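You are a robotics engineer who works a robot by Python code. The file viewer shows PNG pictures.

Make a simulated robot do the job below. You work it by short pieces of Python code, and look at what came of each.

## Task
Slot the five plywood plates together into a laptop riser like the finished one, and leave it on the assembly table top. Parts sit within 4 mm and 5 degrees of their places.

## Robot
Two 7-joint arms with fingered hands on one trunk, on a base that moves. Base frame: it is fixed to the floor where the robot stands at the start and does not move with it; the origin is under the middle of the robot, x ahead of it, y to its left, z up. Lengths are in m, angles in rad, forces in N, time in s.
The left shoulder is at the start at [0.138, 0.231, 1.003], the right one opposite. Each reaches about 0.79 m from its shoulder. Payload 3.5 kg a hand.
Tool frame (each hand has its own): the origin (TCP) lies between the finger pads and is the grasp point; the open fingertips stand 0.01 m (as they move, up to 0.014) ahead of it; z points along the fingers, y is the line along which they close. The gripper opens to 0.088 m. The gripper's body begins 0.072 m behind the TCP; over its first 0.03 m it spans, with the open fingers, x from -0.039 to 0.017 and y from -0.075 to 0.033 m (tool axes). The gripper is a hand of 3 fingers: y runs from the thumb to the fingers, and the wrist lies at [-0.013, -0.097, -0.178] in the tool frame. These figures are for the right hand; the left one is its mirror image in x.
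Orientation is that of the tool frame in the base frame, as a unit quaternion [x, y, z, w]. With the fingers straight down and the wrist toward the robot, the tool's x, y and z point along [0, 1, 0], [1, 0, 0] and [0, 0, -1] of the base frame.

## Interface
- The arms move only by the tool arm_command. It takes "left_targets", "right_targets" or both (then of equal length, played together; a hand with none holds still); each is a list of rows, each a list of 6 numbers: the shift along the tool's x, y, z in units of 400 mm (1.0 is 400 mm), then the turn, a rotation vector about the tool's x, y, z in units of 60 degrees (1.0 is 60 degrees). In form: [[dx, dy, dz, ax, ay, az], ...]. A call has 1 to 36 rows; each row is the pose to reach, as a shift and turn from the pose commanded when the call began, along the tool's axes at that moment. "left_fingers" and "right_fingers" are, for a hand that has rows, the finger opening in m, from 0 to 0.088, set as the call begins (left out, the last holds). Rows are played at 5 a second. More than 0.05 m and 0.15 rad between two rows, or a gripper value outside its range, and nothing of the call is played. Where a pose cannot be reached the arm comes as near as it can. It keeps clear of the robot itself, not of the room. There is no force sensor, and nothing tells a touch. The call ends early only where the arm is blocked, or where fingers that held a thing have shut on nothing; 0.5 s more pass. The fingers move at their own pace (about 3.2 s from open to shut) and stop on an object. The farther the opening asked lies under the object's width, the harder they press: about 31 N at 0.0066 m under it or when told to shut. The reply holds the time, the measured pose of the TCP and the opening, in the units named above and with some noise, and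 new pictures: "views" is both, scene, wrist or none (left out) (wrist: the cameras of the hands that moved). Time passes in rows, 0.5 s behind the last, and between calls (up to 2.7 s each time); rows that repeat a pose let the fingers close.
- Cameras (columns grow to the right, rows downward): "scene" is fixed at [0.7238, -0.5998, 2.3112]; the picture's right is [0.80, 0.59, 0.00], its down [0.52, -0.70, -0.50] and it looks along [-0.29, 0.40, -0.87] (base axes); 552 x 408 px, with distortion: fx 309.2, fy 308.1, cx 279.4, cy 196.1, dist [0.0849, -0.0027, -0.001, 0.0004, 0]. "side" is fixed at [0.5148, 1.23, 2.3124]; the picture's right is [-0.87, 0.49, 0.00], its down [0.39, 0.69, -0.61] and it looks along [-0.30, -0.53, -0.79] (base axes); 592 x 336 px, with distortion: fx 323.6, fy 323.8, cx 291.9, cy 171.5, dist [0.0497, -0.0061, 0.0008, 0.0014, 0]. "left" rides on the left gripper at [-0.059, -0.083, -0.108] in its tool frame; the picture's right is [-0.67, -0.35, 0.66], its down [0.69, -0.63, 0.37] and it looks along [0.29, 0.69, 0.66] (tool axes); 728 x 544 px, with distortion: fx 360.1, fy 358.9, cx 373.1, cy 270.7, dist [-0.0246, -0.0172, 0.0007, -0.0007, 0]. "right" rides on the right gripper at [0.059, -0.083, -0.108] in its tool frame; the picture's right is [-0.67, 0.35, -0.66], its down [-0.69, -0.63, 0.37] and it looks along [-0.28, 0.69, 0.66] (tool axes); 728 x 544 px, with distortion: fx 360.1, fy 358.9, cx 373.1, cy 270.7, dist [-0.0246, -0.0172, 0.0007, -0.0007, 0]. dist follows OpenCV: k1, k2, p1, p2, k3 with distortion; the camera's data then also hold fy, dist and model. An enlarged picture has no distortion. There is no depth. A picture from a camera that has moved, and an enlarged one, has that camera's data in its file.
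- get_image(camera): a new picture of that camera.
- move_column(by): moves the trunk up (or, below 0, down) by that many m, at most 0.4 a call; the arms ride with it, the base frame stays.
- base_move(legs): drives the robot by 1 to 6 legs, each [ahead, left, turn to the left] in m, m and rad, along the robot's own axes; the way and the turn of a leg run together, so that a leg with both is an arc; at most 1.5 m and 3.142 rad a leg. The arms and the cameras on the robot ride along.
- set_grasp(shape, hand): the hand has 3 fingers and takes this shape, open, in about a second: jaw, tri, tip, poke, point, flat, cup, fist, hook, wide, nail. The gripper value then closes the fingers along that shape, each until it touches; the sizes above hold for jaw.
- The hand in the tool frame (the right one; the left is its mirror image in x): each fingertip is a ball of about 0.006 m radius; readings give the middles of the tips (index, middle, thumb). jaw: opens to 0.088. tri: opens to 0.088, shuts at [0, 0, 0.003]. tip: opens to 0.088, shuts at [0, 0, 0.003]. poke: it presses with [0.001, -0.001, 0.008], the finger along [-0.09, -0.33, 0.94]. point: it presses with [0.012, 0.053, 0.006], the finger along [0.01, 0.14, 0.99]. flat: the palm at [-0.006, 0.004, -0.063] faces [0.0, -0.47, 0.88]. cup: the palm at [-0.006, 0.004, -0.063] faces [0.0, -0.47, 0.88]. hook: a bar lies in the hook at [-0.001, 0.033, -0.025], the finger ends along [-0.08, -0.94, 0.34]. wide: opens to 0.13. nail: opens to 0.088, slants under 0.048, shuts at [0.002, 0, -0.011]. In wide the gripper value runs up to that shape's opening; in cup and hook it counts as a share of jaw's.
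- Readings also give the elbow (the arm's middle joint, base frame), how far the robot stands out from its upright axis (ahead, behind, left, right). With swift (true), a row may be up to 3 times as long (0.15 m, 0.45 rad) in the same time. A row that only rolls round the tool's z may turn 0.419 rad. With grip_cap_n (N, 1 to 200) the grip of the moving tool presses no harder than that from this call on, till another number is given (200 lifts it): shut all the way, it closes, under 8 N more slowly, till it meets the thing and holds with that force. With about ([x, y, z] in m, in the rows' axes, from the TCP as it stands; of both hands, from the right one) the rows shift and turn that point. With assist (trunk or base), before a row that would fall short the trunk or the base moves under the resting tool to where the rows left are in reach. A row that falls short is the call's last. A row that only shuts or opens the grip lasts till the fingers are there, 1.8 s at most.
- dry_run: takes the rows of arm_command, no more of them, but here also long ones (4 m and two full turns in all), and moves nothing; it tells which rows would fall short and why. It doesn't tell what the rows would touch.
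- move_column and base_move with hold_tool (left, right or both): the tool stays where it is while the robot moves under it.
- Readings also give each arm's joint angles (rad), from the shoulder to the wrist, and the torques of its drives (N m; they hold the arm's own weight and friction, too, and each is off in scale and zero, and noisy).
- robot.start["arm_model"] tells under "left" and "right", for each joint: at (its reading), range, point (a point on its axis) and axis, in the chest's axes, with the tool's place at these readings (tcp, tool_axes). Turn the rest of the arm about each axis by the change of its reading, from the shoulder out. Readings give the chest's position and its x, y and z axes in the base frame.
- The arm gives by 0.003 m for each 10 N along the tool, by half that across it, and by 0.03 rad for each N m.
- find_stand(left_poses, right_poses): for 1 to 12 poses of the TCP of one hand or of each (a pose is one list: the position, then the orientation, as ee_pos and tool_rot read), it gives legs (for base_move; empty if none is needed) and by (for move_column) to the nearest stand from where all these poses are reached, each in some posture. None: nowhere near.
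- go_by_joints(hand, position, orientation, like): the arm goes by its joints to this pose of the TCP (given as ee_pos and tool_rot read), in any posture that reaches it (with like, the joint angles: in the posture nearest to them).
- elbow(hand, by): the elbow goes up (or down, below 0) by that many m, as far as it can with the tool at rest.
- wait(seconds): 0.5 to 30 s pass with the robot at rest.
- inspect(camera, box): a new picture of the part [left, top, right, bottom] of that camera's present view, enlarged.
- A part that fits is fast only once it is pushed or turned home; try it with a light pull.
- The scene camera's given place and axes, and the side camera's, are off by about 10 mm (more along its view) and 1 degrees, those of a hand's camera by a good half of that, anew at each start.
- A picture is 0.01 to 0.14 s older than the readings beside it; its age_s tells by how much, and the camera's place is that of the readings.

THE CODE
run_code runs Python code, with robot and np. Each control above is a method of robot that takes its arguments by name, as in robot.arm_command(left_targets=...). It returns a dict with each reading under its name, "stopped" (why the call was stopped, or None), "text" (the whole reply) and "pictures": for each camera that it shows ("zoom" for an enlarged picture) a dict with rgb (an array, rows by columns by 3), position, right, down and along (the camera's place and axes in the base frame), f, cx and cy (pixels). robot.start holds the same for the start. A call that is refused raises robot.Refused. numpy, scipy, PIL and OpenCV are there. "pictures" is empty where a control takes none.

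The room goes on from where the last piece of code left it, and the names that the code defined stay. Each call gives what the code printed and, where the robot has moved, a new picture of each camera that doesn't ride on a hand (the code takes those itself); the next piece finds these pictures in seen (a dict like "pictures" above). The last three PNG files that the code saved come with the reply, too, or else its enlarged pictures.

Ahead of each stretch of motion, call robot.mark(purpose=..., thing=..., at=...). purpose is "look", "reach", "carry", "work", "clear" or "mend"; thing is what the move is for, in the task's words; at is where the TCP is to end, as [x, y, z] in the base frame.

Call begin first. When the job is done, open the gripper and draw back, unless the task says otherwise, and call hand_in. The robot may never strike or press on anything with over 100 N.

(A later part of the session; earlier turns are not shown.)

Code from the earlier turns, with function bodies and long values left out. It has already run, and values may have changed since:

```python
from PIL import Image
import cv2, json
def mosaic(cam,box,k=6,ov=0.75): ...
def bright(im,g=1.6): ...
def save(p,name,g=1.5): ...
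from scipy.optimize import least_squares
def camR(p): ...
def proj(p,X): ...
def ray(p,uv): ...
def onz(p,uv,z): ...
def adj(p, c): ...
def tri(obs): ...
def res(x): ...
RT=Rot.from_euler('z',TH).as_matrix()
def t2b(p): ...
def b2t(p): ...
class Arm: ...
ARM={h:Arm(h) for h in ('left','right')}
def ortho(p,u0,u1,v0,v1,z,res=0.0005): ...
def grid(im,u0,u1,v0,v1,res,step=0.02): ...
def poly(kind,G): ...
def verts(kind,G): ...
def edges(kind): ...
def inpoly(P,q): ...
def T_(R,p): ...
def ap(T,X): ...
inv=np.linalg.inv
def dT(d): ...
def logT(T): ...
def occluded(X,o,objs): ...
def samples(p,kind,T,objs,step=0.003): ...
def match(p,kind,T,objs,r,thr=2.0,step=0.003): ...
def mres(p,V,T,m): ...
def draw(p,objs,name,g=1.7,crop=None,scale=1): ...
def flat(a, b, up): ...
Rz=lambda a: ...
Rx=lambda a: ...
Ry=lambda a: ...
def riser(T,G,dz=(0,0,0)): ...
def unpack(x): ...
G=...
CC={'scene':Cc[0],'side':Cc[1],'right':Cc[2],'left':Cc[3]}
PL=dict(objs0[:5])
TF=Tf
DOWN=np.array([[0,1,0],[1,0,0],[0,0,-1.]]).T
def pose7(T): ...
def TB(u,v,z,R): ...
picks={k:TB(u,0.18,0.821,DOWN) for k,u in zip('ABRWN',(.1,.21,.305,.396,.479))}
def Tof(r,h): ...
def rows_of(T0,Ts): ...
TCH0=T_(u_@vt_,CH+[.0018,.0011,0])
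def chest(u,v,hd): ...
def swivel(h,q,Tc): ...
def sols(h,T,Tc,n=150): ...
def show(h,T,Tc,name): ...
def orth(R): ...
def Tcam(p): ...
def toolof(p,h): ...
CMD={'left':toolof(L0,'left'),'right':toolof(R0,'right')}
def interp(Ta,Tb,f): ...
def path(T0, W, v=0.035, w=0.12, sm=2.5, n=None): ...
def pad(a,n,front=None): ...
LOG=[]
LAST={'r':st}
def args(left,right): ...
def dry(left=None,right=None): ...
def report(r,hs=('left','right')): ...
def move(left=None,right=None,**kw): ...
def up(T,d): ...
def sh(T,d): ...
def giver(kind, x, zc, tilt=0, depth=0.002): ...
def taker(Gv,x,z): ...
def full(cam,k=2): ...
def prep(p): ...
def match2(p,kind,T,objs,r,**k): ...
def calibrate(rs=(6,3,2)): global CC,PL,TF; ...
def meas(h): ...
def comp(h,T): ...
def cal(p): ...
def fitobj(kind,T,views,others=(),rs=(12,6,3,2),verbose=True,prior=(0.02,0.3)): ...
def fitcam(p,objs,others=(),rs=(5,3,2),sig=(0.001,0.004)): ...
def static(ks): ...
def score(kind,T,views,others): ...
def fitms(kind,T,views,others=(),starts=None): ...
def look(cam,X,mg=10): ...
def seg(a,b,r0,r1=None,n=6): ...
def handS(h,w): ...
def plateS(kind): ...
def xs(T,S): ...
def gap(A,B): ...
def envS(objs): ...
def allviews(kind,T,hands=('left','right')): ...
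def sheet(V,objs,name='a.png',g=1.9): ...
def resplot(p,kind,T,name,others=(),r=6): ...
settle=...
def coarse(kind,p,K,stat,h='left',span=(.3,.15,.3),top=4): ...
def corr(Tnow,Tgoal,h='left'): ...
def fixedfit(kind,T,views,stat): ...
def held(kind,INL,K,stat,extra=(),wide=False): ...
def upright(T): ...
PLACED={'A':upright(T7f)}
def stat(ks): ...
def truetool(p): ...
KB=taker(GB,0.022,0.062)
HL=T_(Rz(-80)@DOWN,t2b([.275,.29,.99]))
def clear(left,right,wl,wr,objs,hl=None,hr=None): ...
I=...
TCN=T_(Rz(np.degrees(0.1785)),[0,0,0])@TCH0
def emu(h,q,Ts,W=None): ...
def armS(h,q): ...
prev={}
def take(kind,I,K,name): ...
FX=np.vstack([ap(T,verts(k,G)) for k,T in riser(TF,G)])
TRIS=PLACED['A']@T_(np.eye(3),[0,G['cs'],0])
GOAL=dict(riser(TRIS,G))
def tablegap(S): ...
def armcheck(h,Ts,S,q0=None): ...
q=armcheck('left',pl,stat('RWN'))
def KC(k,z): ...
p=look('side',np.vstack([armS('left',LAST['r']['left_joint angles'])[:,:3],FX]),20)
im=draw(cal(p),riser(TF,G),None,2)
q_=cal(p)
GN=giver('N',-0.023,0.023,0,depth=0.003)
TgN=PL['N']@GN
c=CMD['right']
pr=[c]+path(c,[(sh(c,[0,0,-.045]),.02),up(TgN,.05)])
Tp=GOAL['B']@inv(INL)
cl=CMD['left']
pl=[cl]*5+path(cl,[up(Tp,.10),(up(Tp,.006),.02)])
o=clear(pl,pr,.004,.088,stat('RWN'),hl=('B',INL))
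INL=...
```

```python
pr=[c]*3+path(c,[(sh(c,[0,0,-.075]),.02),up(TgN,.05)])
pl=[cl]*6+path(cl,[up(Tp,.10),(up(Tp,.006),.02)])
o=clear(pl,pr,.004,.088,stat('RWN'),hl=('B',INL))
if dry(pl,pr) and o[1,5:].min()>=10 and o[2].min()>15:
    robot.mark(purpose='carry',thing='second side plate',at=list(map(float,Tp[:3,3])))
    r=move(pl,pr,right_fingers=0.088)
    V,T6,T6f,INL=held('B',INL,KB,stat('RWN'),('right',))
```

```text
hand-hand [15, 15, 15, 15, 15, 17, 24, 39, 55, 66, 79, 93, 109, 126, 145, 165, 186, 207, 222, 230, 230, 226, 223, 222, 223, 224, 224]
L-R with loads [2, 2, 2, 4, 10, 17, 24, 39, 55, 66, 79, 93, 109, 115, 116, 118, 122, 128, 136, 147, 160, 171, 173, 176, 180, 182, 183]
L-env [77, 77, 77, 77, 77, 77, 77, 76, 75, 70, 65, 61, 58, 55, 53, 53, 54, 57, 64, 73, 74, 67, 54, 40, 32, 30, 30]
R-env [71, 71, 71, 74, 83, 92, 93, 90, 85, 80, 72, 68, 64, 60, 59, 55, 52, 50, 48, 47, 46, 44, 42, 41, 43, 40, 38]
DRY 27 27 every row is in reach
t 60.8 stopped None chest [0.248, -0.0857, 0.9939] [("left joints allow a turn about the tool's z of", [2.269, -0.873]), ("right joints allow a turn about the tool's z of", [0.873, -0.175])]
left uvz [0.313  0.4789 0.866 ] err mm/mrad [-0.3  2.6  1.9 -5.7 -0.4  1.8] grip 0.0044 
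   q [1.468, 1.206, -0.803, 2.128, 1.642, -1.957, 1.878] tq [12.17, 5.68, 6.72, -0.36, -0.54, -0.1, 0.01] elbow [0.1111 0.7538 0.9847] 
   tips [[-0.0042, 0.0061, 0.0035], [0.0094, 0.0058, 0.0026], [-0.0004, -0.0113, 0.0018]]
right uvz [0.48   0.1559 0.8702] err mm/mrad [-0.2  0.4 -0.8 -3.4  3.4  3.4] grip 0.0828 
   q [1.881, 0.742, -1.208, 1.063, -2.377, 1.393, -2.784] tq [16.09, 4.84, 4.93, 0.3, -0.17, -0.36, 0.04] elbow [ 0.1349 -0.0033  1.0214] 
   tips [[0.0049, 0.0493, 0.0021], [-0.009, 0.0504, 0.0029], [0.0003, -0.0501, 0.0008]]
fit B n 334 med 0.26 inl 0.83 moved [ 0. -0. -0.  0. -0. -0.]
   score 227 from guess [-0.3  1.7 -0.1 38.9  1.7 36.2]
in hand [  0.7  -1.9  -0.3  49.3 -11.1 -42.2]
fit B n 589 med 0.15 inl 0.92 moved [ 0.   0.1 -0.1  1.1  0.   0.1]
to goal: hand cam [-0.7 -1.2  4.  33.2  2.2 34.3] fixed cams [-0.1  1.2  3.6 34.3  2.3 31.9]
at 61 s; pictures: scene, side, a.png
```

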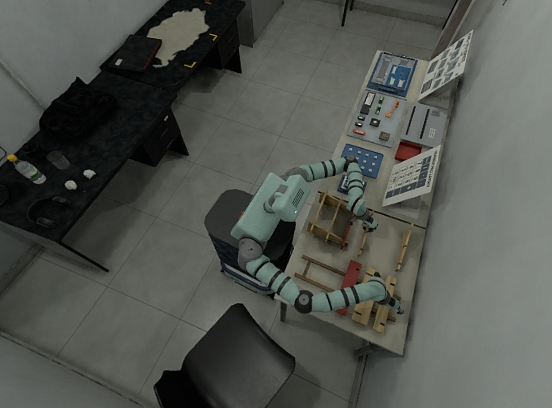

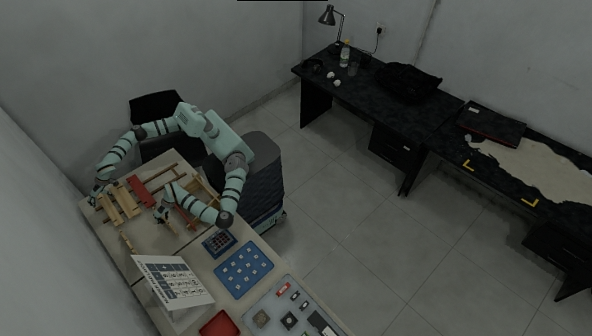

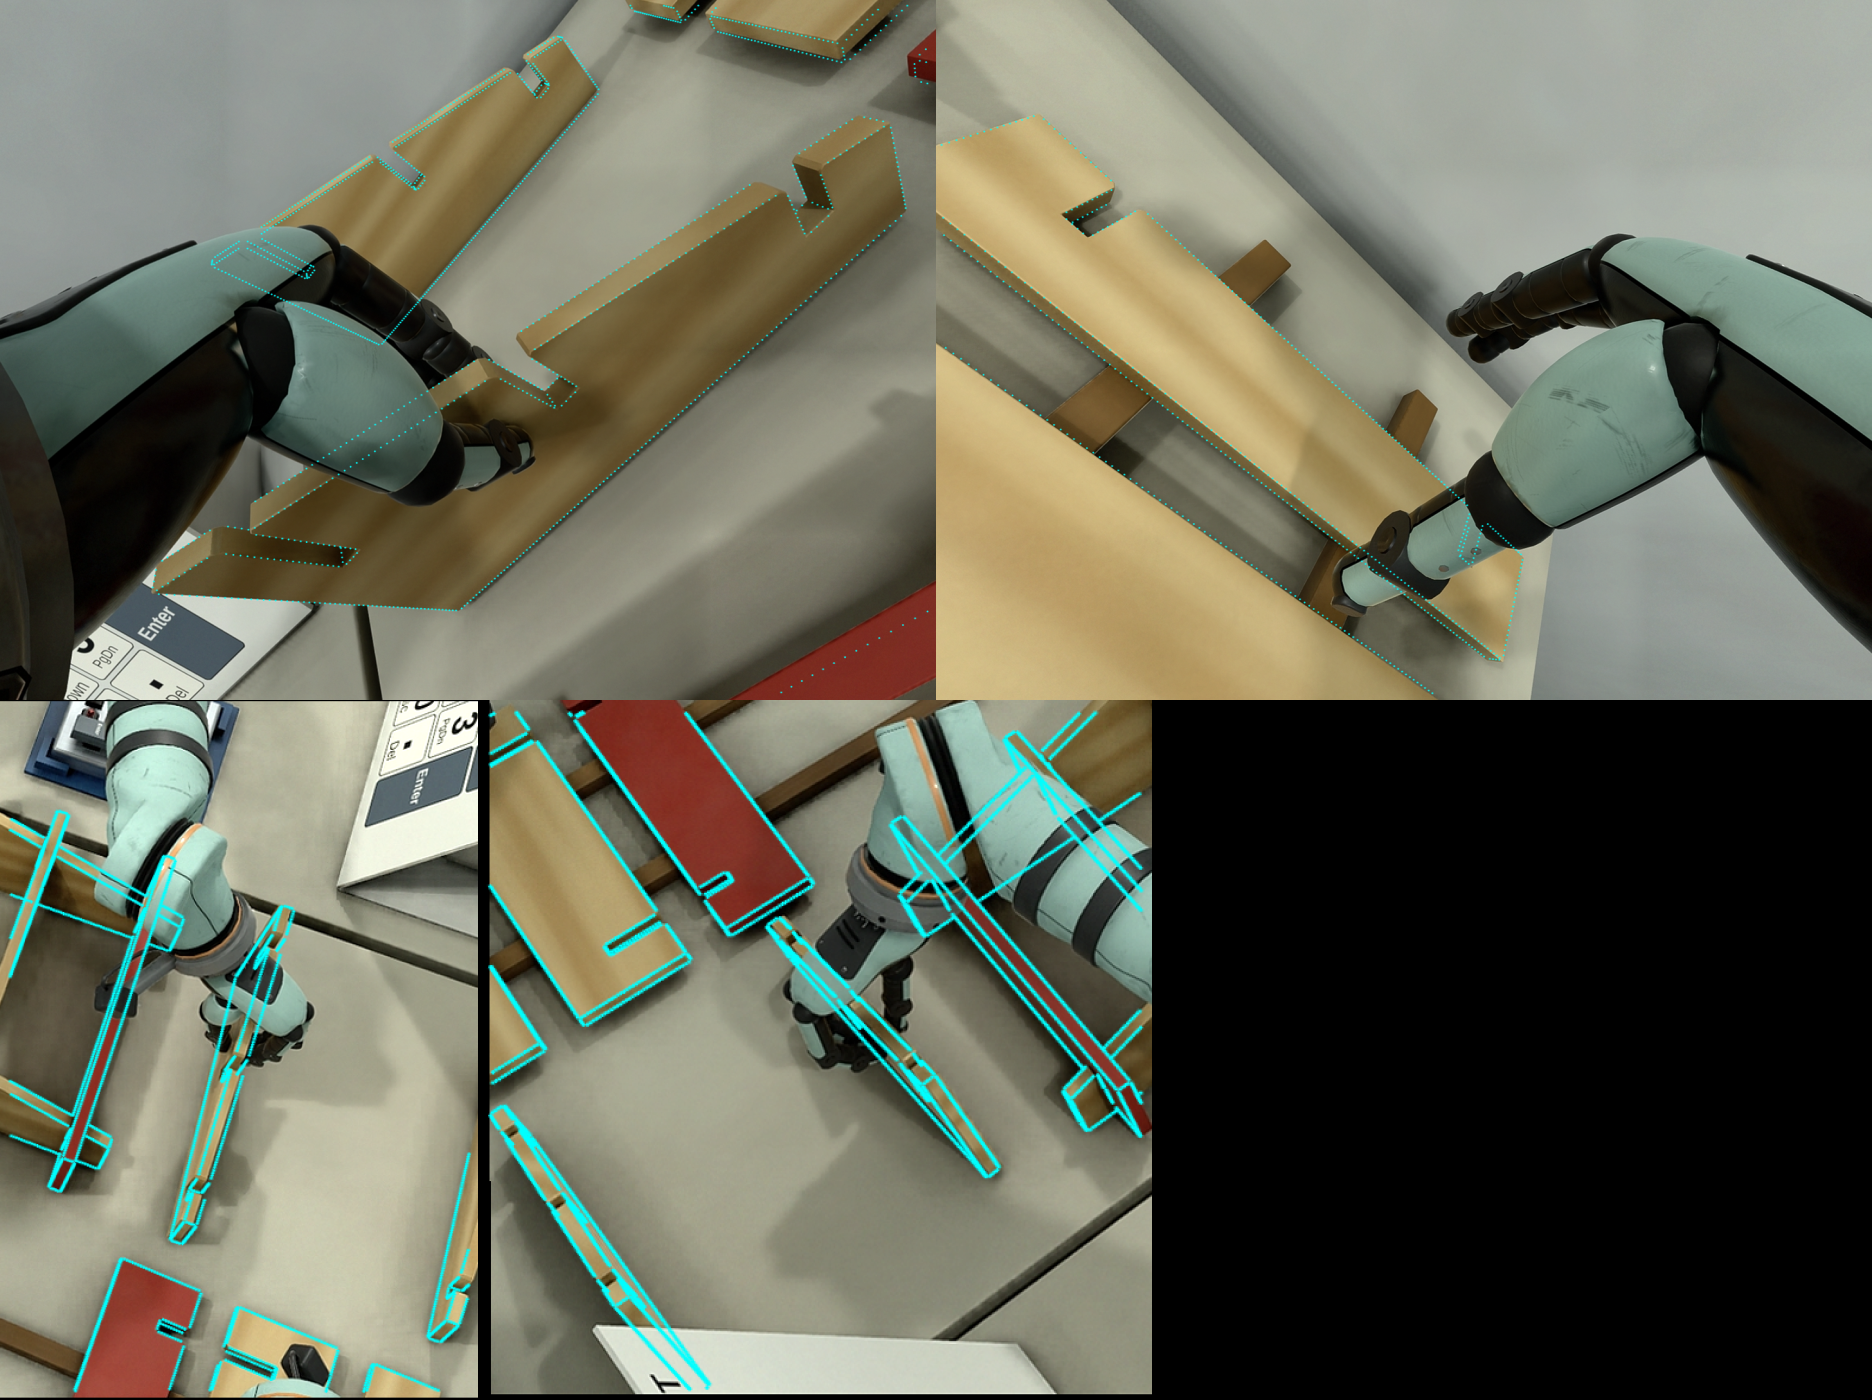

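```python
FREE=np.array([.003]*3+[.02]*3);STAND_=np.array([.003,.003,.0001,.0003,.0003,.02])
def joint(free,views,S,rs=(3,2,1.5)):
    ks=list(free);Ts={k:free[k][0] for k in ks};hv=[p for p in views if p['cam'] in ('left','right')]
    for p in hv: p.setdefault('dv',np.zeros(6))
    for r in rs:
        objs=list(Ts.items())+list(S);M=[]
        for i,p in enumerate(views):
            q=cal(p);hand=p['cam'] in ('left','right')
            for j,(k,T) in enumerate(objs):
                if j>=len(ks) and not hand: continue
                m=match2(q,k,T,objs,r*(2 if hand else .8))
                if m: M.append((i,j,m))
        Vs=[verts(k,G) for k,_ in objs];n=len(ks)
        def f(x):
            T2=[T@dT(x[6*j:6*j+6]) if j<n else T for j,(k,T) in enumerate(objs)];ps=[];c=0
            for p in views:
                if p['cam'] in ('left','right'): ps.append(adj(p,CC[p['cam']]+x[6*(n+c):6*(n+c)+6]));c+=1
                else: ps.append(cal(p))
            return np.concatenate([mres(ps[i],Vs[j],T2[j],m) for i,j,m in M]+[logT(inv(free[k][0])@T2[j])/free[k][1] for j,k in enumerate(ks)]+[x[6*n:]/np.tile([.002]*3+[.004]*3,len(hv))])
        s=least_squares(f,np.concatenate([np.zeros(6*n)]+[p['dv'] for p in hv]),loss='cauchy',f_scale=max(.5,r/4),x_scale=.001)
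        for j,k in enumerate(ks): Ts[k]=Ts[k]@dT(s.x[6*j:6*j+6])
        for c,p in enumerate(hv): p['dv']=s.x[6*(n+c):6*(n+c)+6]
    o=0;info={}
    for i,j,m in M:
        e=s.fun[o:o+len(m['w'])];o+=len(e)
        if j<n: info[views[i]['cam']+':'+ks[j]]=(len(e),int(100*np.mean(np.abs(e)<.6)))
    print('joint',info);return Ts
AREA=t2b(np.array([[u,v,z] for u in (.27,.54) for v in (.34,.58) for z in (.8,.96)]))
def survey(kind,INL,K,ks,loose=None,name='a.png'):
    settle();p=prep(full('left'));S=stat(ks);V=[p,look('scene',AREA,4),look('side',AREA,4)]
    T=fitms(kind,toolof(p,'left')@INL,[p],S);I=inv(toolof(p,'left'))@T
    Tf=fixedfit(kind,T,V[1:],S)
    Tc=Tf@inv(T)@Tcam(cal(p));p['dv']=logT(inv(Tcam(p))@Tc)-CC['left']
    free={k:(PLACED[k],loose if loose is not None else STAND_ if k in 'AB' else FREE) for k in PLACED};free[kind]=(Tf,FREE)
    Ts=joint(free,V,static(ks))
    for k in PLACED: print(k,'moved',np.round(logT(inv(PLACED[k])@Ts[k])*1000,2));PLACED[k]=Ts[k]
    print('in hand',np.round(logT(I@K)*1000,1));sheet(V,list(Ts.items())+static(ks),name)
    return V,Ts[kind],I
def goalB():
    global GOAL
    GOAL=dict(riser(upright(PLACED['A'])@T_(np.eye(3),[0,G['cs'],0]),G))
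V,TBn,INL=survey('B',INL,KB,'RWN');goalB();print('to goal',np.round(logT(inv(GOAL['B'])@TBn)*1000,2))
r=move(left=path(CMD['left'],[corr(TBn,up(GOAL['B'],.0018))],v=0.003,w=0.02,sm=1.5))
V,TBn,INL=survey('B',INL,KB,'RWN');goalB();print('to goal',np.round(logT(inv(GOAL['B'])@TBn)*1000,2))
```

```text
fit B n 332 med 0.27 inl 0.83 moved [-0.  0.  0. -0. -0.  0.]
   score 228 from guess [-0.  0.  0.  0.  0.  0.]
fit B n 587 med 0.14 inl 0.93 moved [ 0.1  0.  -0.   1.1  0.1  0.2]
joint {'left:A': (250, 91), 'left:B': (326, 85), 'scene:A': (359, 96), 'scene:B': (282, 96), 'side:A': (291, 93), 'side:B': (297, 87)}
A moved [ 0.27 -0.18 -0.47  0.06 -0.02 -0.19]
in hand [  0.7  -1.9  -0.3  49.3 -11.2 -42.2]
to goal [-0.35  1.38  4.06 34.35  1.79 32.23]
t 61.8 stopped None chest [0.248, -0.0856, 0.9939] [("left joints allow a turn about the tool's z of", [2.269, -0.873])]
left uvz [0.3102 0.4805 0.8638] err mm/mrad [ 1.1 -0.2  2.  -0.6  0.1  0.4] grip 0.0044 
   q [1.44, 1.215, -0.787, 2.154, 1.595, -1.927, 1.841] tq [11.91, 5.9, 6.72, -0.25, -0.57, -0.06, -0.01] elbow [0.1073 0.7562 0.9782] 
   tips [[-0.0042, 0.0061, 0.0035], [0.0094, 0.0058, 0.0026], [-0.0004, -0.0113, 0.0018]]
fit B n 333 med 0.26 inl 0.83 moved [ 0.  0. -0.  0.  0. -0.]
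   score 231 from guess [ 0.1  0.1 -0.   1.2 -1.7 -0.6]
fit B n 563 med 0.13 inl 0.93 moved [ 0.   0.1 -0.1  1.1  0.2  0.1]
joint {'left:A': (240, 91), 'left:B': (328, 82), 'scene:A': (360, 97), 'scene:B': (266, 97), 'side:A': (293, 93), 'side:B': (294, 86)}
A moved [-0.01  0.    0.01  0.04  0.01  0.05]
in hand [  0.7  -1.9  -0.3  50.6  -9.6 -41.6]
to goal [ 0.41  0.79  2.11  6.05 -3.79  0.82]
at 62 s; pictures: scene, side, a.png
```

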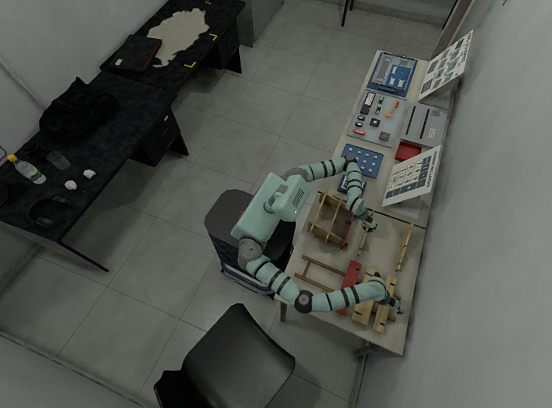

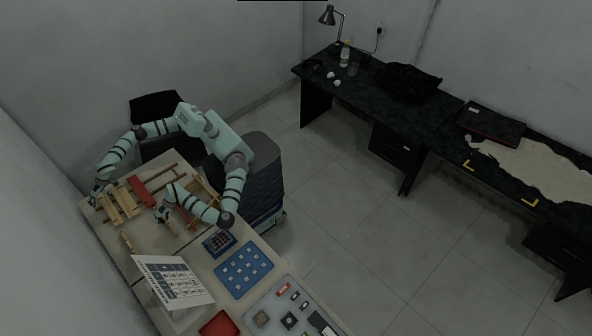

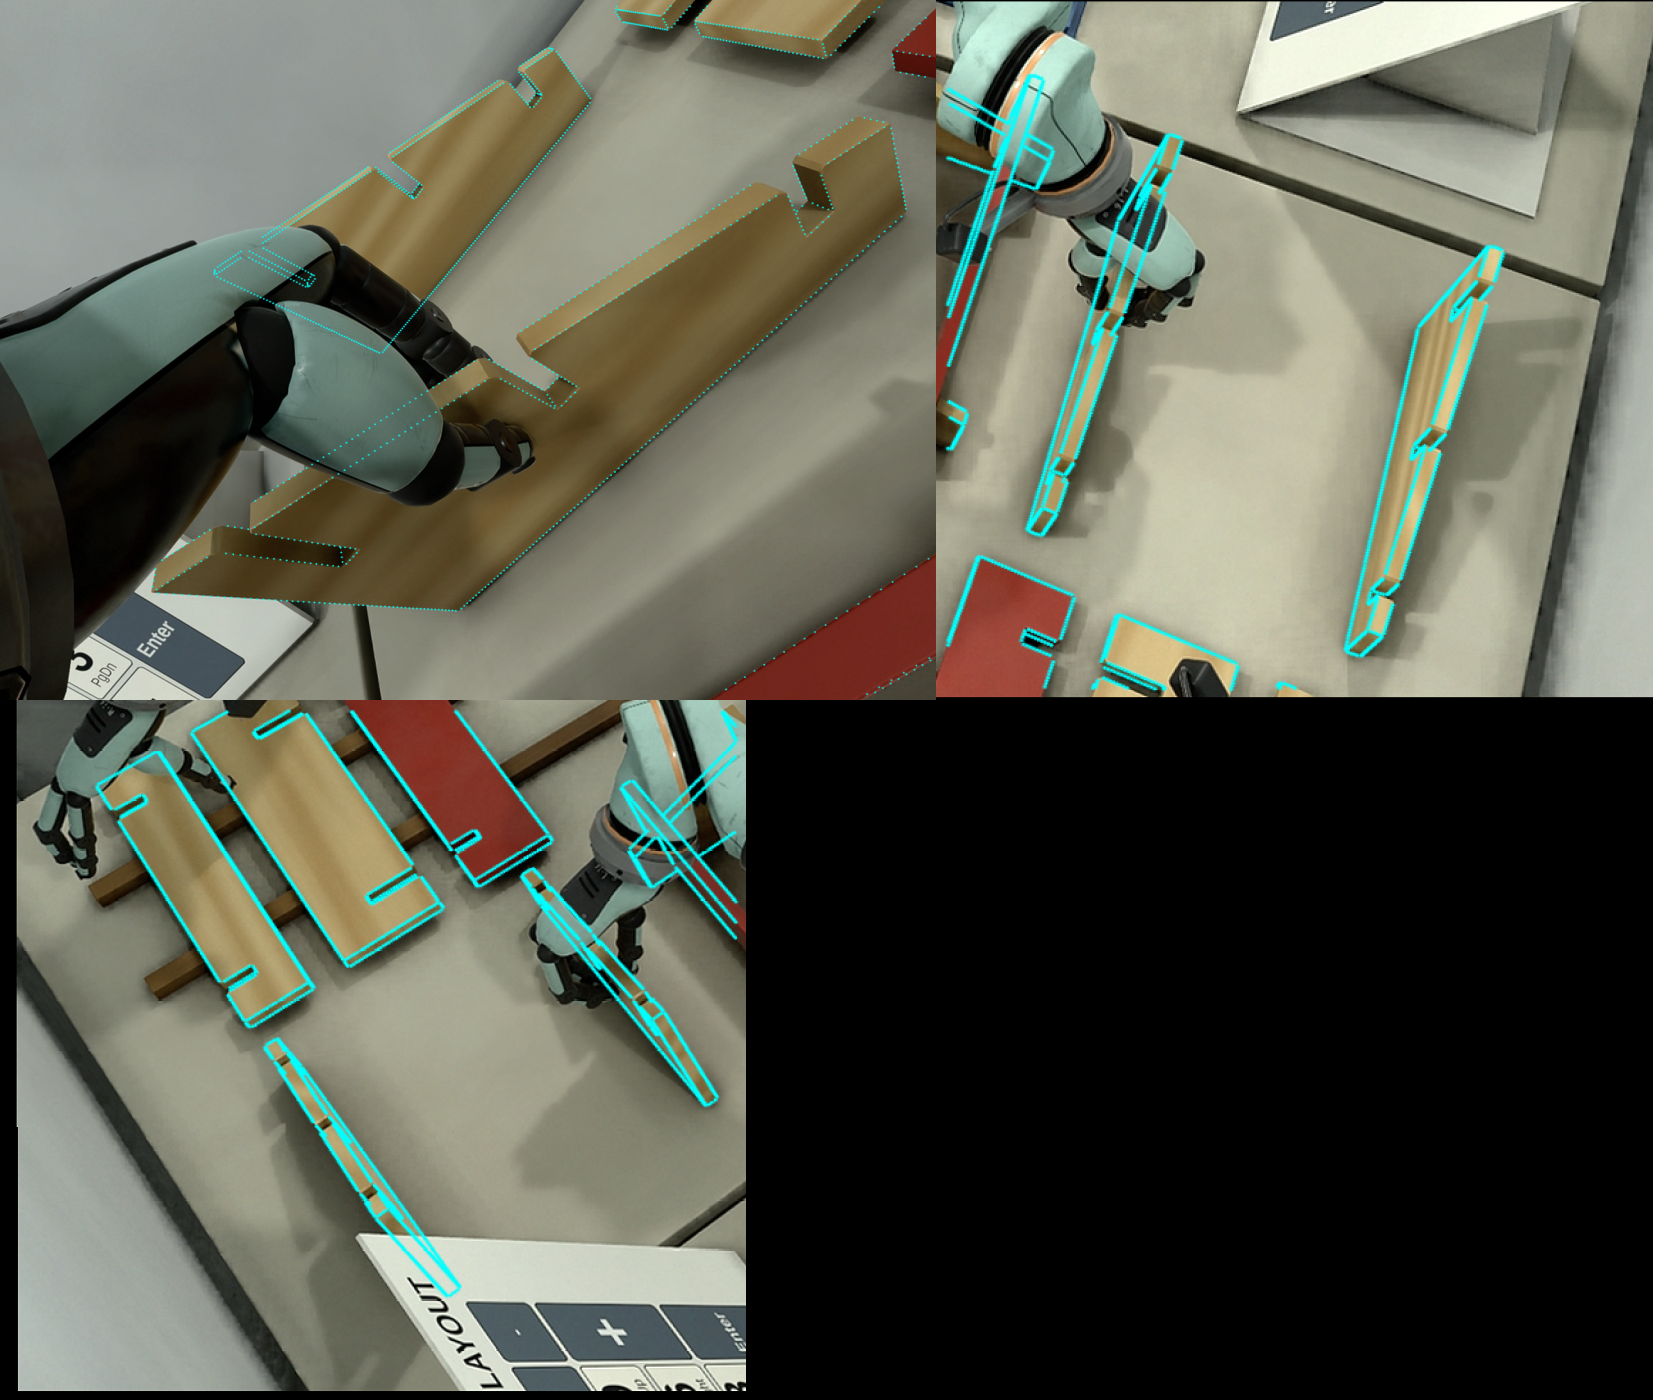

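```python
r=move(left=path(CMD['left'],[corr(TBn,up(GOAL['B'],.0008))],v=0.001,w=0.02,sm=1.2))
V,TBn,INL=survey('B',INL,KB,'RWN');goalB();print('to goal',np.round(logT(inv(GOAL['B'])@TBn)*1000,2))
import os;os.remove('a.png')
```

```text
t 62.6 stopped None chest [0.248, -0.0856, 0.9939] [("left joints allow a turn about the tool's z of", [2.269, -0.873])]
left uvz [0.3124 0.4785 0.863 ] err mm/mrad [-0.7  1.7  1.4 -3.7 -0.7  0.8] grip 0.0044 
   q [1.431, 1.211, -0.784, 2.155, 1.574, -1.916, 1.841] tq [11.67, 5.1, 6.73, -0.38, -0.56, -0.05, 0.0] elbow [0.1075 0.7573 0.974 ] 
   tips [[-0.0042, 0.0061, 0.0035], [0.0094, 0.0058, 0.0026], [-0.0004, -0.0113, 0.0018]]
fit B n 325 med 0.44 inl 0.62 moved [ 0.   0.   0.   0.1  0.  -0. ]
   score 172 from guess [-0.2  0.6 -0.   7.6  3.8  1.2]
fit B n 567 med 0.14 inl 0.95 moved [-0.  -0.  -0.2 -0.2  0.  -0. ]
joint {'left:A': (237, 90), 'left:B': (324, 67), 'scene:A': (359, 98), 'scene:B': (264, 94), 'side:A': (293, 92), 'side:B': (293, 94)}
A moved [-0.02  0.01  0.    0.04 -0.01 -0.  ]
in hand [  0.7  -2.   -0.2  58.1 -13.5 -42.8]
to goal [-0.87 -1.29  1.01 -4.66  3.07  1.9 ]
at 63 s; pictures: scene, side, 754_zoom.png, 755_zoom.png, 756_zoom.png
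```

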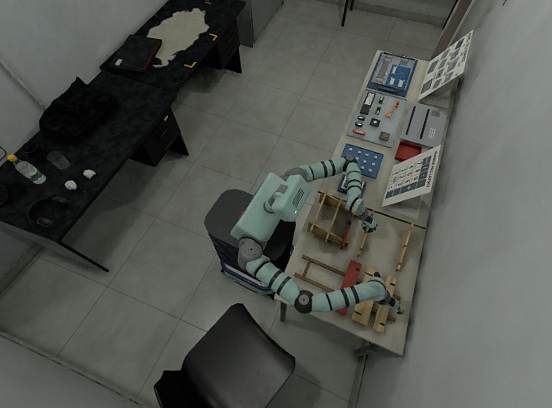

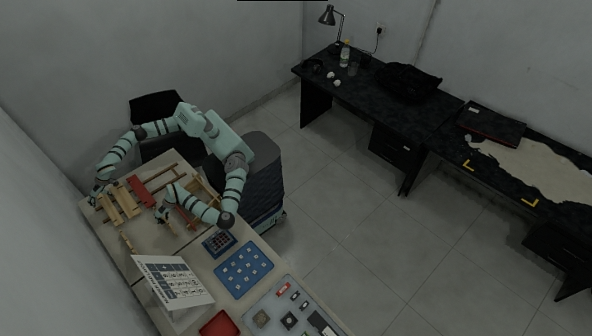

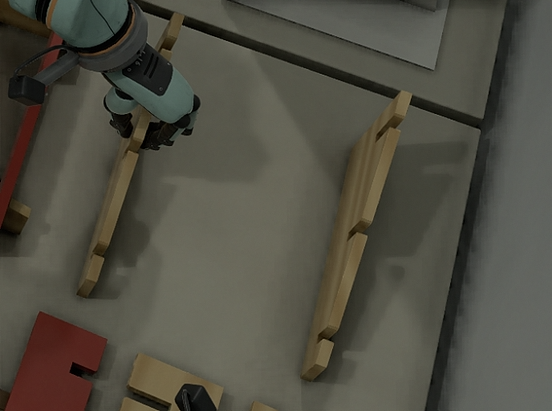

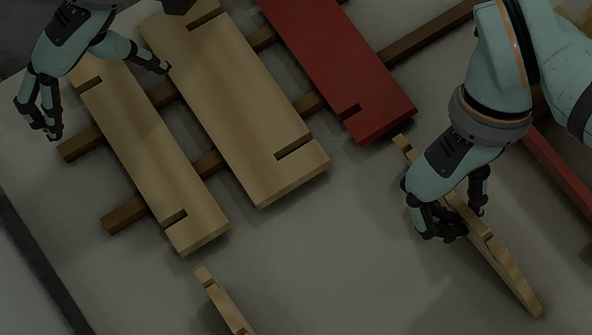

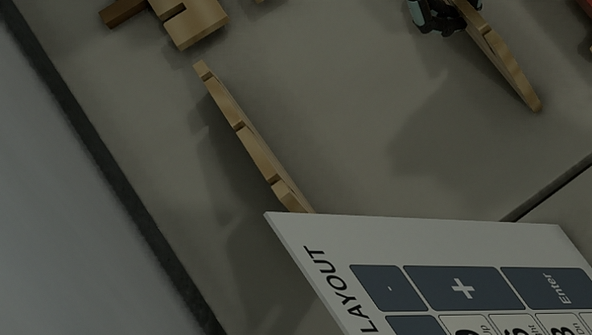

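```python
TRACK=[]
def sv(kind,K,ks):
    global INL,V
    V,T,INL=survey(kind,INL,K,ks)
    if kind=='B': goalB()
    e=logT(inv(CMD['left'])@truetool(V[0]));TRACK.append((CMD['left'].copy(),truetool(V[0]),T))
    print('>> to goal',np.round(logT(inv(GOAL[kind])@T)*1000,2),' tool vs cmd',np.round(e*1000,2));return T
TBn=sv('B',KB,'RWN')
for i in range(2):
    r=robot.wait(seconds=0.6);print(r['time_s'],r['left_joint angles'],r['left_joint torques'])
    TBn=sv('B',KB,'RWN')
Image.open('a.png').resize((700,590)).save('a.png')
```

```text
fit B n 324 med 0.45 inl 0.6 moved [ 0.   0.  -0.   0.1 -0.   0. ]
   score 172 from guess [-0.  -0.  -0.  -0.1  0.   0. ]
fit B n 572 med 0.15 inl 0.94 moved [-0.1  0.  -0.2 -0.2 -0.   0. ]
joint {'left:A': (238, 91), 'left:B': (321, 71), 'scene:A': (358, 96), 'scene:B': (267, 94), 'side:A': (295, 93), 'side:B': (295, 93)}
A moved [ 0.01  0.   -0.01  0.04 -0.02  0.03]
in hand [  0.7  -2.   -0.2  58.  -13.6 -42.8]
>> to goal [-0.85 -1.31  1.08 -5.19  2.99  1.75]  tool vs cmd [-0.27  0.81  1.71 -4.95  1.5   1.63]
63.2 [1.431, 1.211, -0.784, 2.155, 1.574, -1.916, 1.841] [11.96, 5.55, 6.75, -0.3, -0.54, -0.07, 0.02]
fit B n 322 med 0.41 inl 0.63 moved [ 0.  0.  0. -0. -0. -0.]
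   score 175 from guess [ 0.  -0.  -0.  -0.5 -0.6  0.3]
fit B n 566 med 0.13 inl 0.94 moved [-0.  -0.  -0.1 -0.2  0.1 -0. ]
joint {'left:A': (239, 92), 'left:B': (325, 79), 'scene:A': (361, 97), 'scene:B': (270, 94), 'side:A': (293, 93), 'side:B': (293, 89)}
A moved [ 0.02  0.   -0.01  0.04 -0.02 -0.02]
in hand [  0.7  -2.   -0.2  57.6 -13.  -43.1]
>> to goal [-0.9  -1.27  1.06 -4.96  2.64  1.68]  tool vs cmd [-0.31  0.77  1.73 -4.06  1.22  1.92]
63.8 [1.431, 1.211, -0.784, 2.155, 1.574, -1.916, 1.841] [11.95, 5.52, 6.75, -0.25, -0.55, -0.08, -0.01]
fit B n 331 med 0.27 inl 0.79 moved [ 0.  -0.   0.  -0.5 -0.2 -0.1]
   score 201 from guess [  0.2  -0.2   0.1 -10.1  -0.7 -20.1]
fit B n 585 med 0.14 inl 0.9 moved [-0.   0.  -0.  -0.1  0.1 -0.3]
joint {'left:A': (238, 92), 'left:B': (324, 78), 'scene:A': (361, 96), 'scene:B': (277, 93), 'side:A': (294, 92), 'side:B': (296, 86)}
A moved [-0.01  0.   -0.01  0.04 -0.01  0.03]
in hand [  0.9  -1.9  -0.4  47.3 -12.7 -23. ]
>> to goal [ -0.7   -0.91   1.11  -6.83   3.79 -17.78]  tool vs cmd [-0.31  0.77  1.75 -4.07  1.3   1.85]
at 64 s; pictures: scene, side, a.png
```

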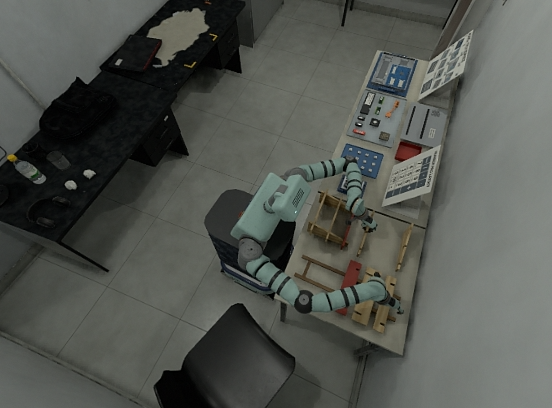

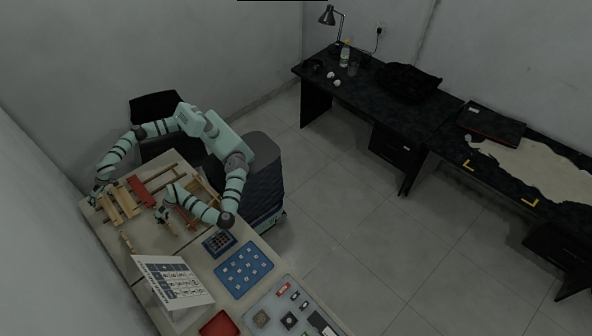

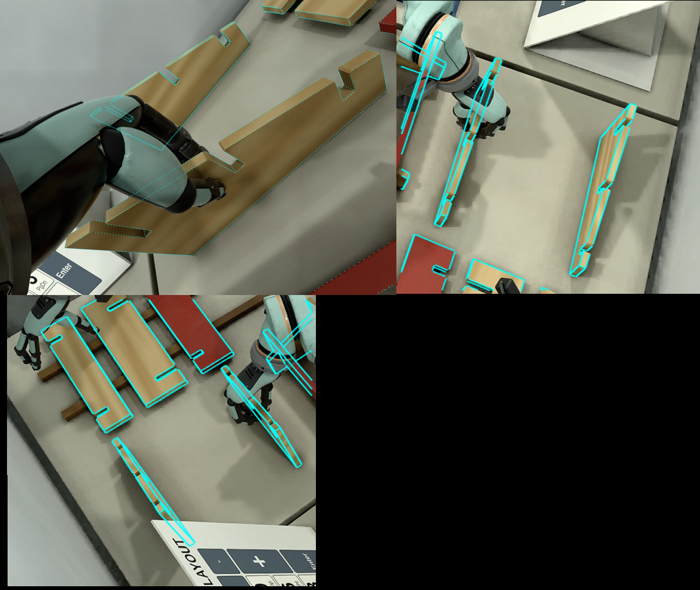

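```python
def nudge(Tframe,d,n=2):
    # shift/turn d (mm, mrad) in the goal's frame
    D=Tframe@dT(np.array(d,float)/1000)@inv(Tframe);c=CMD['left'];return move(left=[interp(c,D@c,(i+1)/n) for i in range(n)])
r=nudge(GOAL['B'],[0,0.5,-0.3,0,0,17])
TBn=sv('B',KB,'RWN');Image.open('a.png').resize((700,590)).save('a.png')
```

```text
t 64.5 stopped None chest [0.248, -0.0857, 0.9939] [("left joints allow a turn about the tool's z of", [2.269, -0.698])]
left uvz [0.3113 0.4777 0.8623] err mm/mrad [-1.5  1.4  1.8 -2.3 -1.9  2.8] grip 0.0044 
   q [1.438, 1.21, -0.794, 2.159, 1.581, -1.93, 1.869] tq [12.48, 5.08, 6.5, -0.09, -0.49, -0.14, 0.02] elbow [0.104  0.7575 0.9771] 
   tips [[-0.0042, 0.0061, 0.0035], [0.0094, 0.0058, 0.0026], [-0.0004, -0.0113, 0.0018]]
fit B n 329 med 0.37 inl 0.68 moved [ 0.  -0.1  0.  -1.1 -0.5  0.2]
   score 175 from guess [-0.1  0.2 -0.   3.   1.5 -0.7]
fit B n 574 med 0.14 inl 0.94 moved [ 0.  -0.   0.  -0.6  0.1 -0.1]
joint {'left:A': (242, 92), 'left:B': (324, 72), 'scene:A': (360, 96), 'scene:B': (275, 93), 'side:A': (291, 93), 'side:B': (296, 92)}
A moved [ 0.02 -0.    0.    0.04 -0.01  0.02]
in hand [  1.   -2.   -0.3  50.4 -14.3 -22.2]
>> to goal [-1.29  0.21  0.75 -4.48  4.68 -3.42]  tool vs cmd [-0.85  0.37  1.8  -2.02 -0.14  4.69]
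at 64 s; pictures: scene, side, a.png
```

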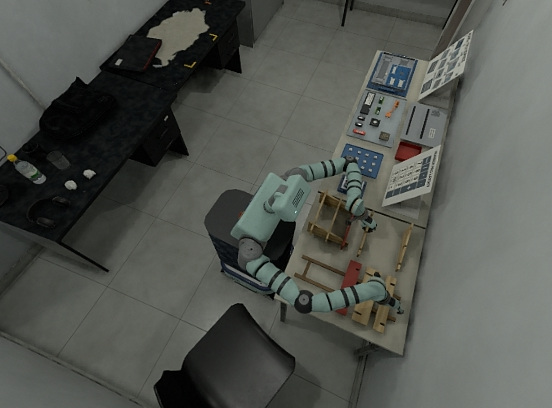

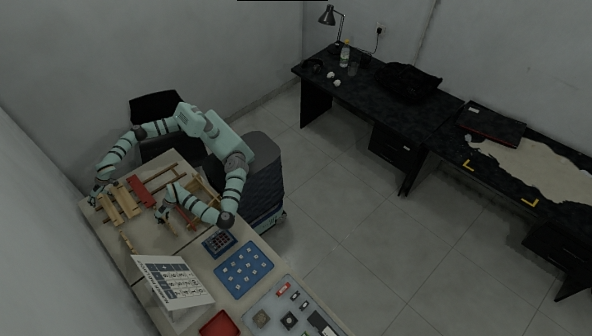

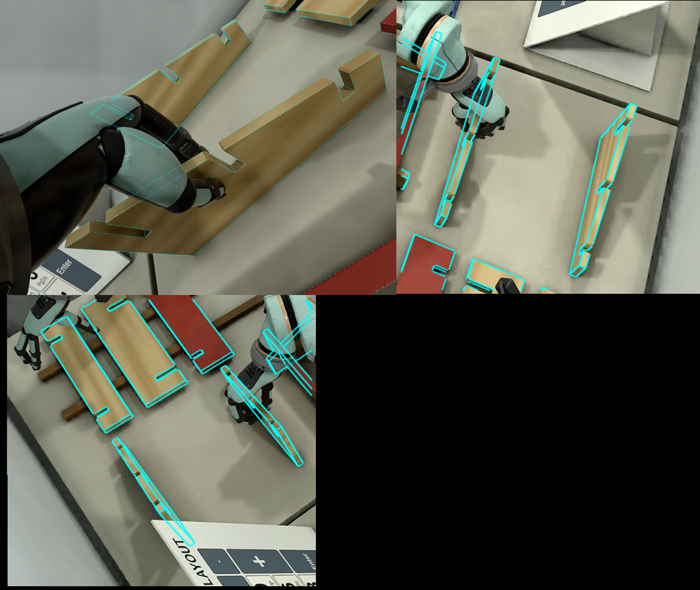

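```python
r=nudge(GOAL['B'],[0.3,0,-1.4,0,0,2])
TBn=sv('B',KB,'RWN');Image.open('a.png').resize((700,590)).save('a.png')
```

```text
t 65.1 stopped None chest [0.2479, -0.0856, 0.9939] [("left joints allow a turn about the tool's z of", [2.269, -0.698])]
left uvz [0.3116 0.4787 0.8623] err mm/mrad [-0.8  1.8  0.4 -3.7 -1.2  3.3] grip 0.0044 
   q [1.435, 1.211, -0.792, 2.159, 1.576, -1.927, 1.866] tq [11.74, 4.78, 6.05, -0.44, -0.28, -0.03, -0.03] elbow [0.104  0.7575 0.9771] 
   tips [[-0.0042, 0.0061, 0.0035], [0.0094, 0.0058, 0.0026], [0.0014, -0.0115, 0.0021]]
fit B n 330 med 0.31 inl 0.81 moved [ 0. -0. -0.  0. -0.  0.]
   score 204 from guess [ 0.5  0.   0.   1.5 -6.5  0.4]
fit B n 568 med 0.14 inl 0.92 moved [-0.   0.1 -0.1  1.1  0.2  0.1]
joint {'left:A': (244, 89), 'left:B': (324, 78), 'scene:A': (357, 96), 'scene:B': (272, 95), 'side:A': (291, 93), 'side:B': (291, 87)}
A moved [-0.04  0.    0.01  0.02  0.03  0.05]
in hand [  1.1  -1.9  -0.5  51.9  -7.7 -22.4]
>> to goal [-0.09  0.14 -0.25 -2.13 -0.3  -3.05]  tool vs cmd [-0.45  0.55  1.41 -4.15  0.29  5.54]
at 65 s; pictures: scene, side, a.png
```

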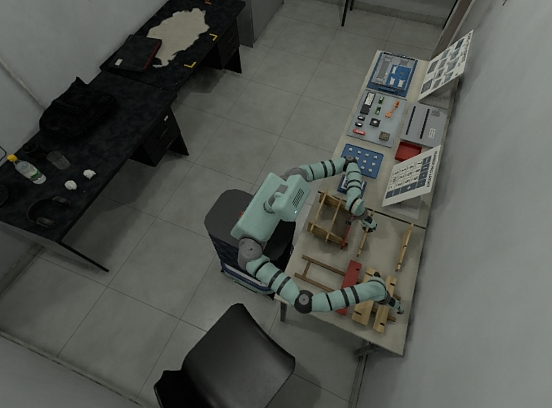

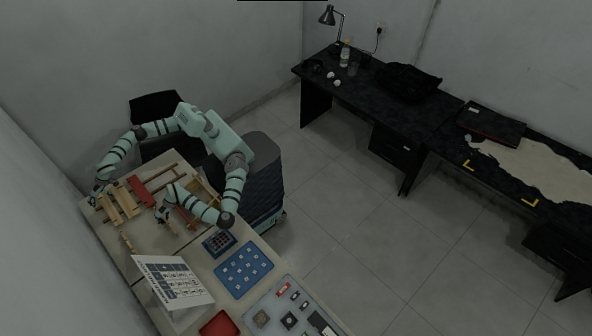

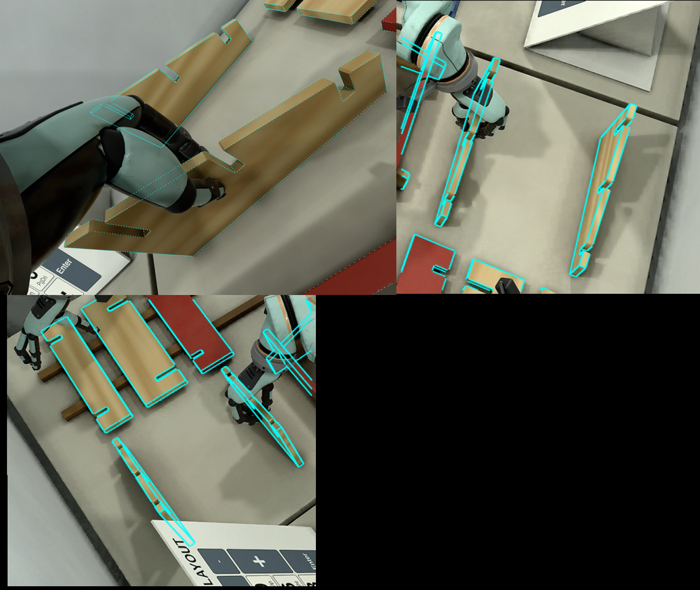

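```python
robot.mark(purpose='clear',thing='second side plate',at=list(map(float,up(CMD['left'],.08)[:3,3])))
r=move(left=[CMD['left']],left_fingers=0.034)
TBn=sv('B',KB,'RWN');PLACED['B']=upright(TBn)
def selfmotion(h,q,dz):
    A=ARM[h];q=np.array(q);x,R,P,_=A.fk(q);z0=ap(TCN,P[3])[2]
    for i in range(400):
        x1,R1,P,Ax=A.fk(q);z=ap(TCN,P[3])[2]
        if z-z0>=dz: break
        J=np.vstack([np.cross(Ax,x1-P).T,Ax.T]);n=np.linalg.svd(J)[2][-1]
        if ap(TCN,A.fk(q+.01*n)[2][3])[2]<z: n=-n
        q,_=A.ik(x,R,q+.02*n)
    return q
HL=T_(Rz(-75)@DOWN,t2b([.33,.27,1.01]))
for dz in (.05,.07,.09,.11):
    q=selfmotion('left',r['left_joint angles'],dz);print('--',dz,np.round(q,2))
    for k,z in (('N',.023),('R',.030),('W',.042)):
        q=armcheck('left',[up(GOAL[k]@KC(k,z),.1) if k!='N' else up(CMD['left'],.1),up(HL,.08),HL,up(GOAL[k]@KC(k,z),.1),GOAL[k]@KC(k,z)],stat('RWN'),q)
```

```text
t 66.6 stopped None chest [0.2479, -0.0857, 0.9939] [("left joints allow a turn about the tool's z of", [2.269, -0.698])]
left uvz [0.3115 0.4785 0.8622] err mm/mrad [-1.   1.7  0.6 -3.  -1.2  3.6] grip 0.0338 
   q [1.435, 1.211, -0.792, 2.159, 1.576, -1.927, 1.866] tq [11.56, 5.67, 6.36, -0.3, -0.47, -0.09, 0.0] elbow [0.104  0.7575 0.9771] 
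   tips [[-0.0054, 0.0217, 0.0025], [0.0102, 0.023, 0.0028], [0.0001, -0.024, 0.0022]]
fit B n 325 med 0.28 inl 0.81 moved [-0.  -0.   0.  -0.2 -0.   0. ]
   score 206 from guess [ 0.1 -0.1  0.2  0.2 -0.2  0.4]
fit B n 586 med 0.15 inl 0.93 moved [-0.1  0.1 -0.3  0.5  0.1 -0.2]
joint {'left:A': (241, 91), 'left:B': (319, 83), 'scene:A': (359, 97), 'scene:B': (275, 95), 'side:A': (292, 94), 'side:B': (307, 88)}
A moved [ 0.02  0.   -0.    0.03 -0.01 -0.05]
in hand [  1.2  -1.8  -0.7  52.1  -7.6 -22.8]
>> to goal [-0.06  0.17 -0.07 -0.79 -0.74 -3.09]  tool vs cmd [-0.53  0.51  1.43 -2.6   0.26  6.08]
-- 0.05 [ 1.67  1.32 -1.1   2.17  1.55 -1.71  1.87]
left arm gaps [77, 74, 43, 28, 0] end q [ 1.52  0.83 -0.57  1.07  2.3  -1.93 -0.36] elbow [0.1611 0.6641 0.9472]
left arm gaps [22, 73, 43, 22, -11] end q [ 1.58  0.67 -0.63  1.03  2.16 -1.81 -0.33] elbow [0.1752 0.6131 0.9413]
left arm gaps [43, 74, 44, 44, 21] end q [ 1.53  0.98 -0.56  0.99  2.47 -2.08 -0.41] elbow [0.147  0.7    0.9689]
-- 0.07 [ 1.78  1.35 -1.24  2.17  1.53 -1.63  1.87]
left arm gaps [83, 77, 49, 34, 10] end q [ 1.56  0.88 -0.7   1.07  2.36 -1.84 -0.41] elbow [0.1599 0.6717 0.961 ]
left arm gaps [27, 77, 49, 27, -2] end q [ 1.62  0.71 -0.76  1.03  2.23 -1.72 -0.37] elbow [0.1757 0.6208 0.9548]
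left arm gaps [48, 77, 50, 48, 26] end q [ 1.57  1.02 -0.69  0.99  2.53 -2.   -0.47] elbow [0.1444 0.7061 0.981 ]
-- 0.09 [ 1.91  1.36 -1.4   2.17  1.52 -1.54  1.88]
left arm gaps [90, 80, 55, 40, 18] end q [ 1.61  0.93 -0.84  1.07  2.43 -1.75 -0.47] elbow [0.1587 0.6778 0.9761]
left arm gaps [33, 80, 55, 34, 6] end q [ 1.66  0.76 -0.89  1.03  2.31 -1.63 -0.42] elbow [0.1759 0.627  0.9697]
left arm gaps [52, 80, 56, 53, 26] end q [ 1.62  1.06 -0.83  0.99  2.59 -1.91 -0.54] elbow [0.142  0.7108 0.9942]
-- 0.11 [ 2.04  1.37 -1.56  2.17  1.5  -1.46  1.88]
left arm gaps [96, 83, 61, 46, 25] end q [ 1.67  0.97 -0.98  1.08  2.5  -1.67 -0.53] elbow [0.1576 0.6816 0.9908]
left arm gaps [40, 83, 61, 40, 14] end q [ 1.72  0.79 -1.03  1.03  2.39 -1.55 -0.47] elbow [0.1758 0.6309 0.9843]
left arm gaps [56, 83, 62, 57, 26] end q [ 1.67  1.1  -0.97  1.    2.65 -1.84 -0.6 ] elbow [0.14   0.7137 1.007 ]
at 67 s; pictures: scene, side, a.png
```

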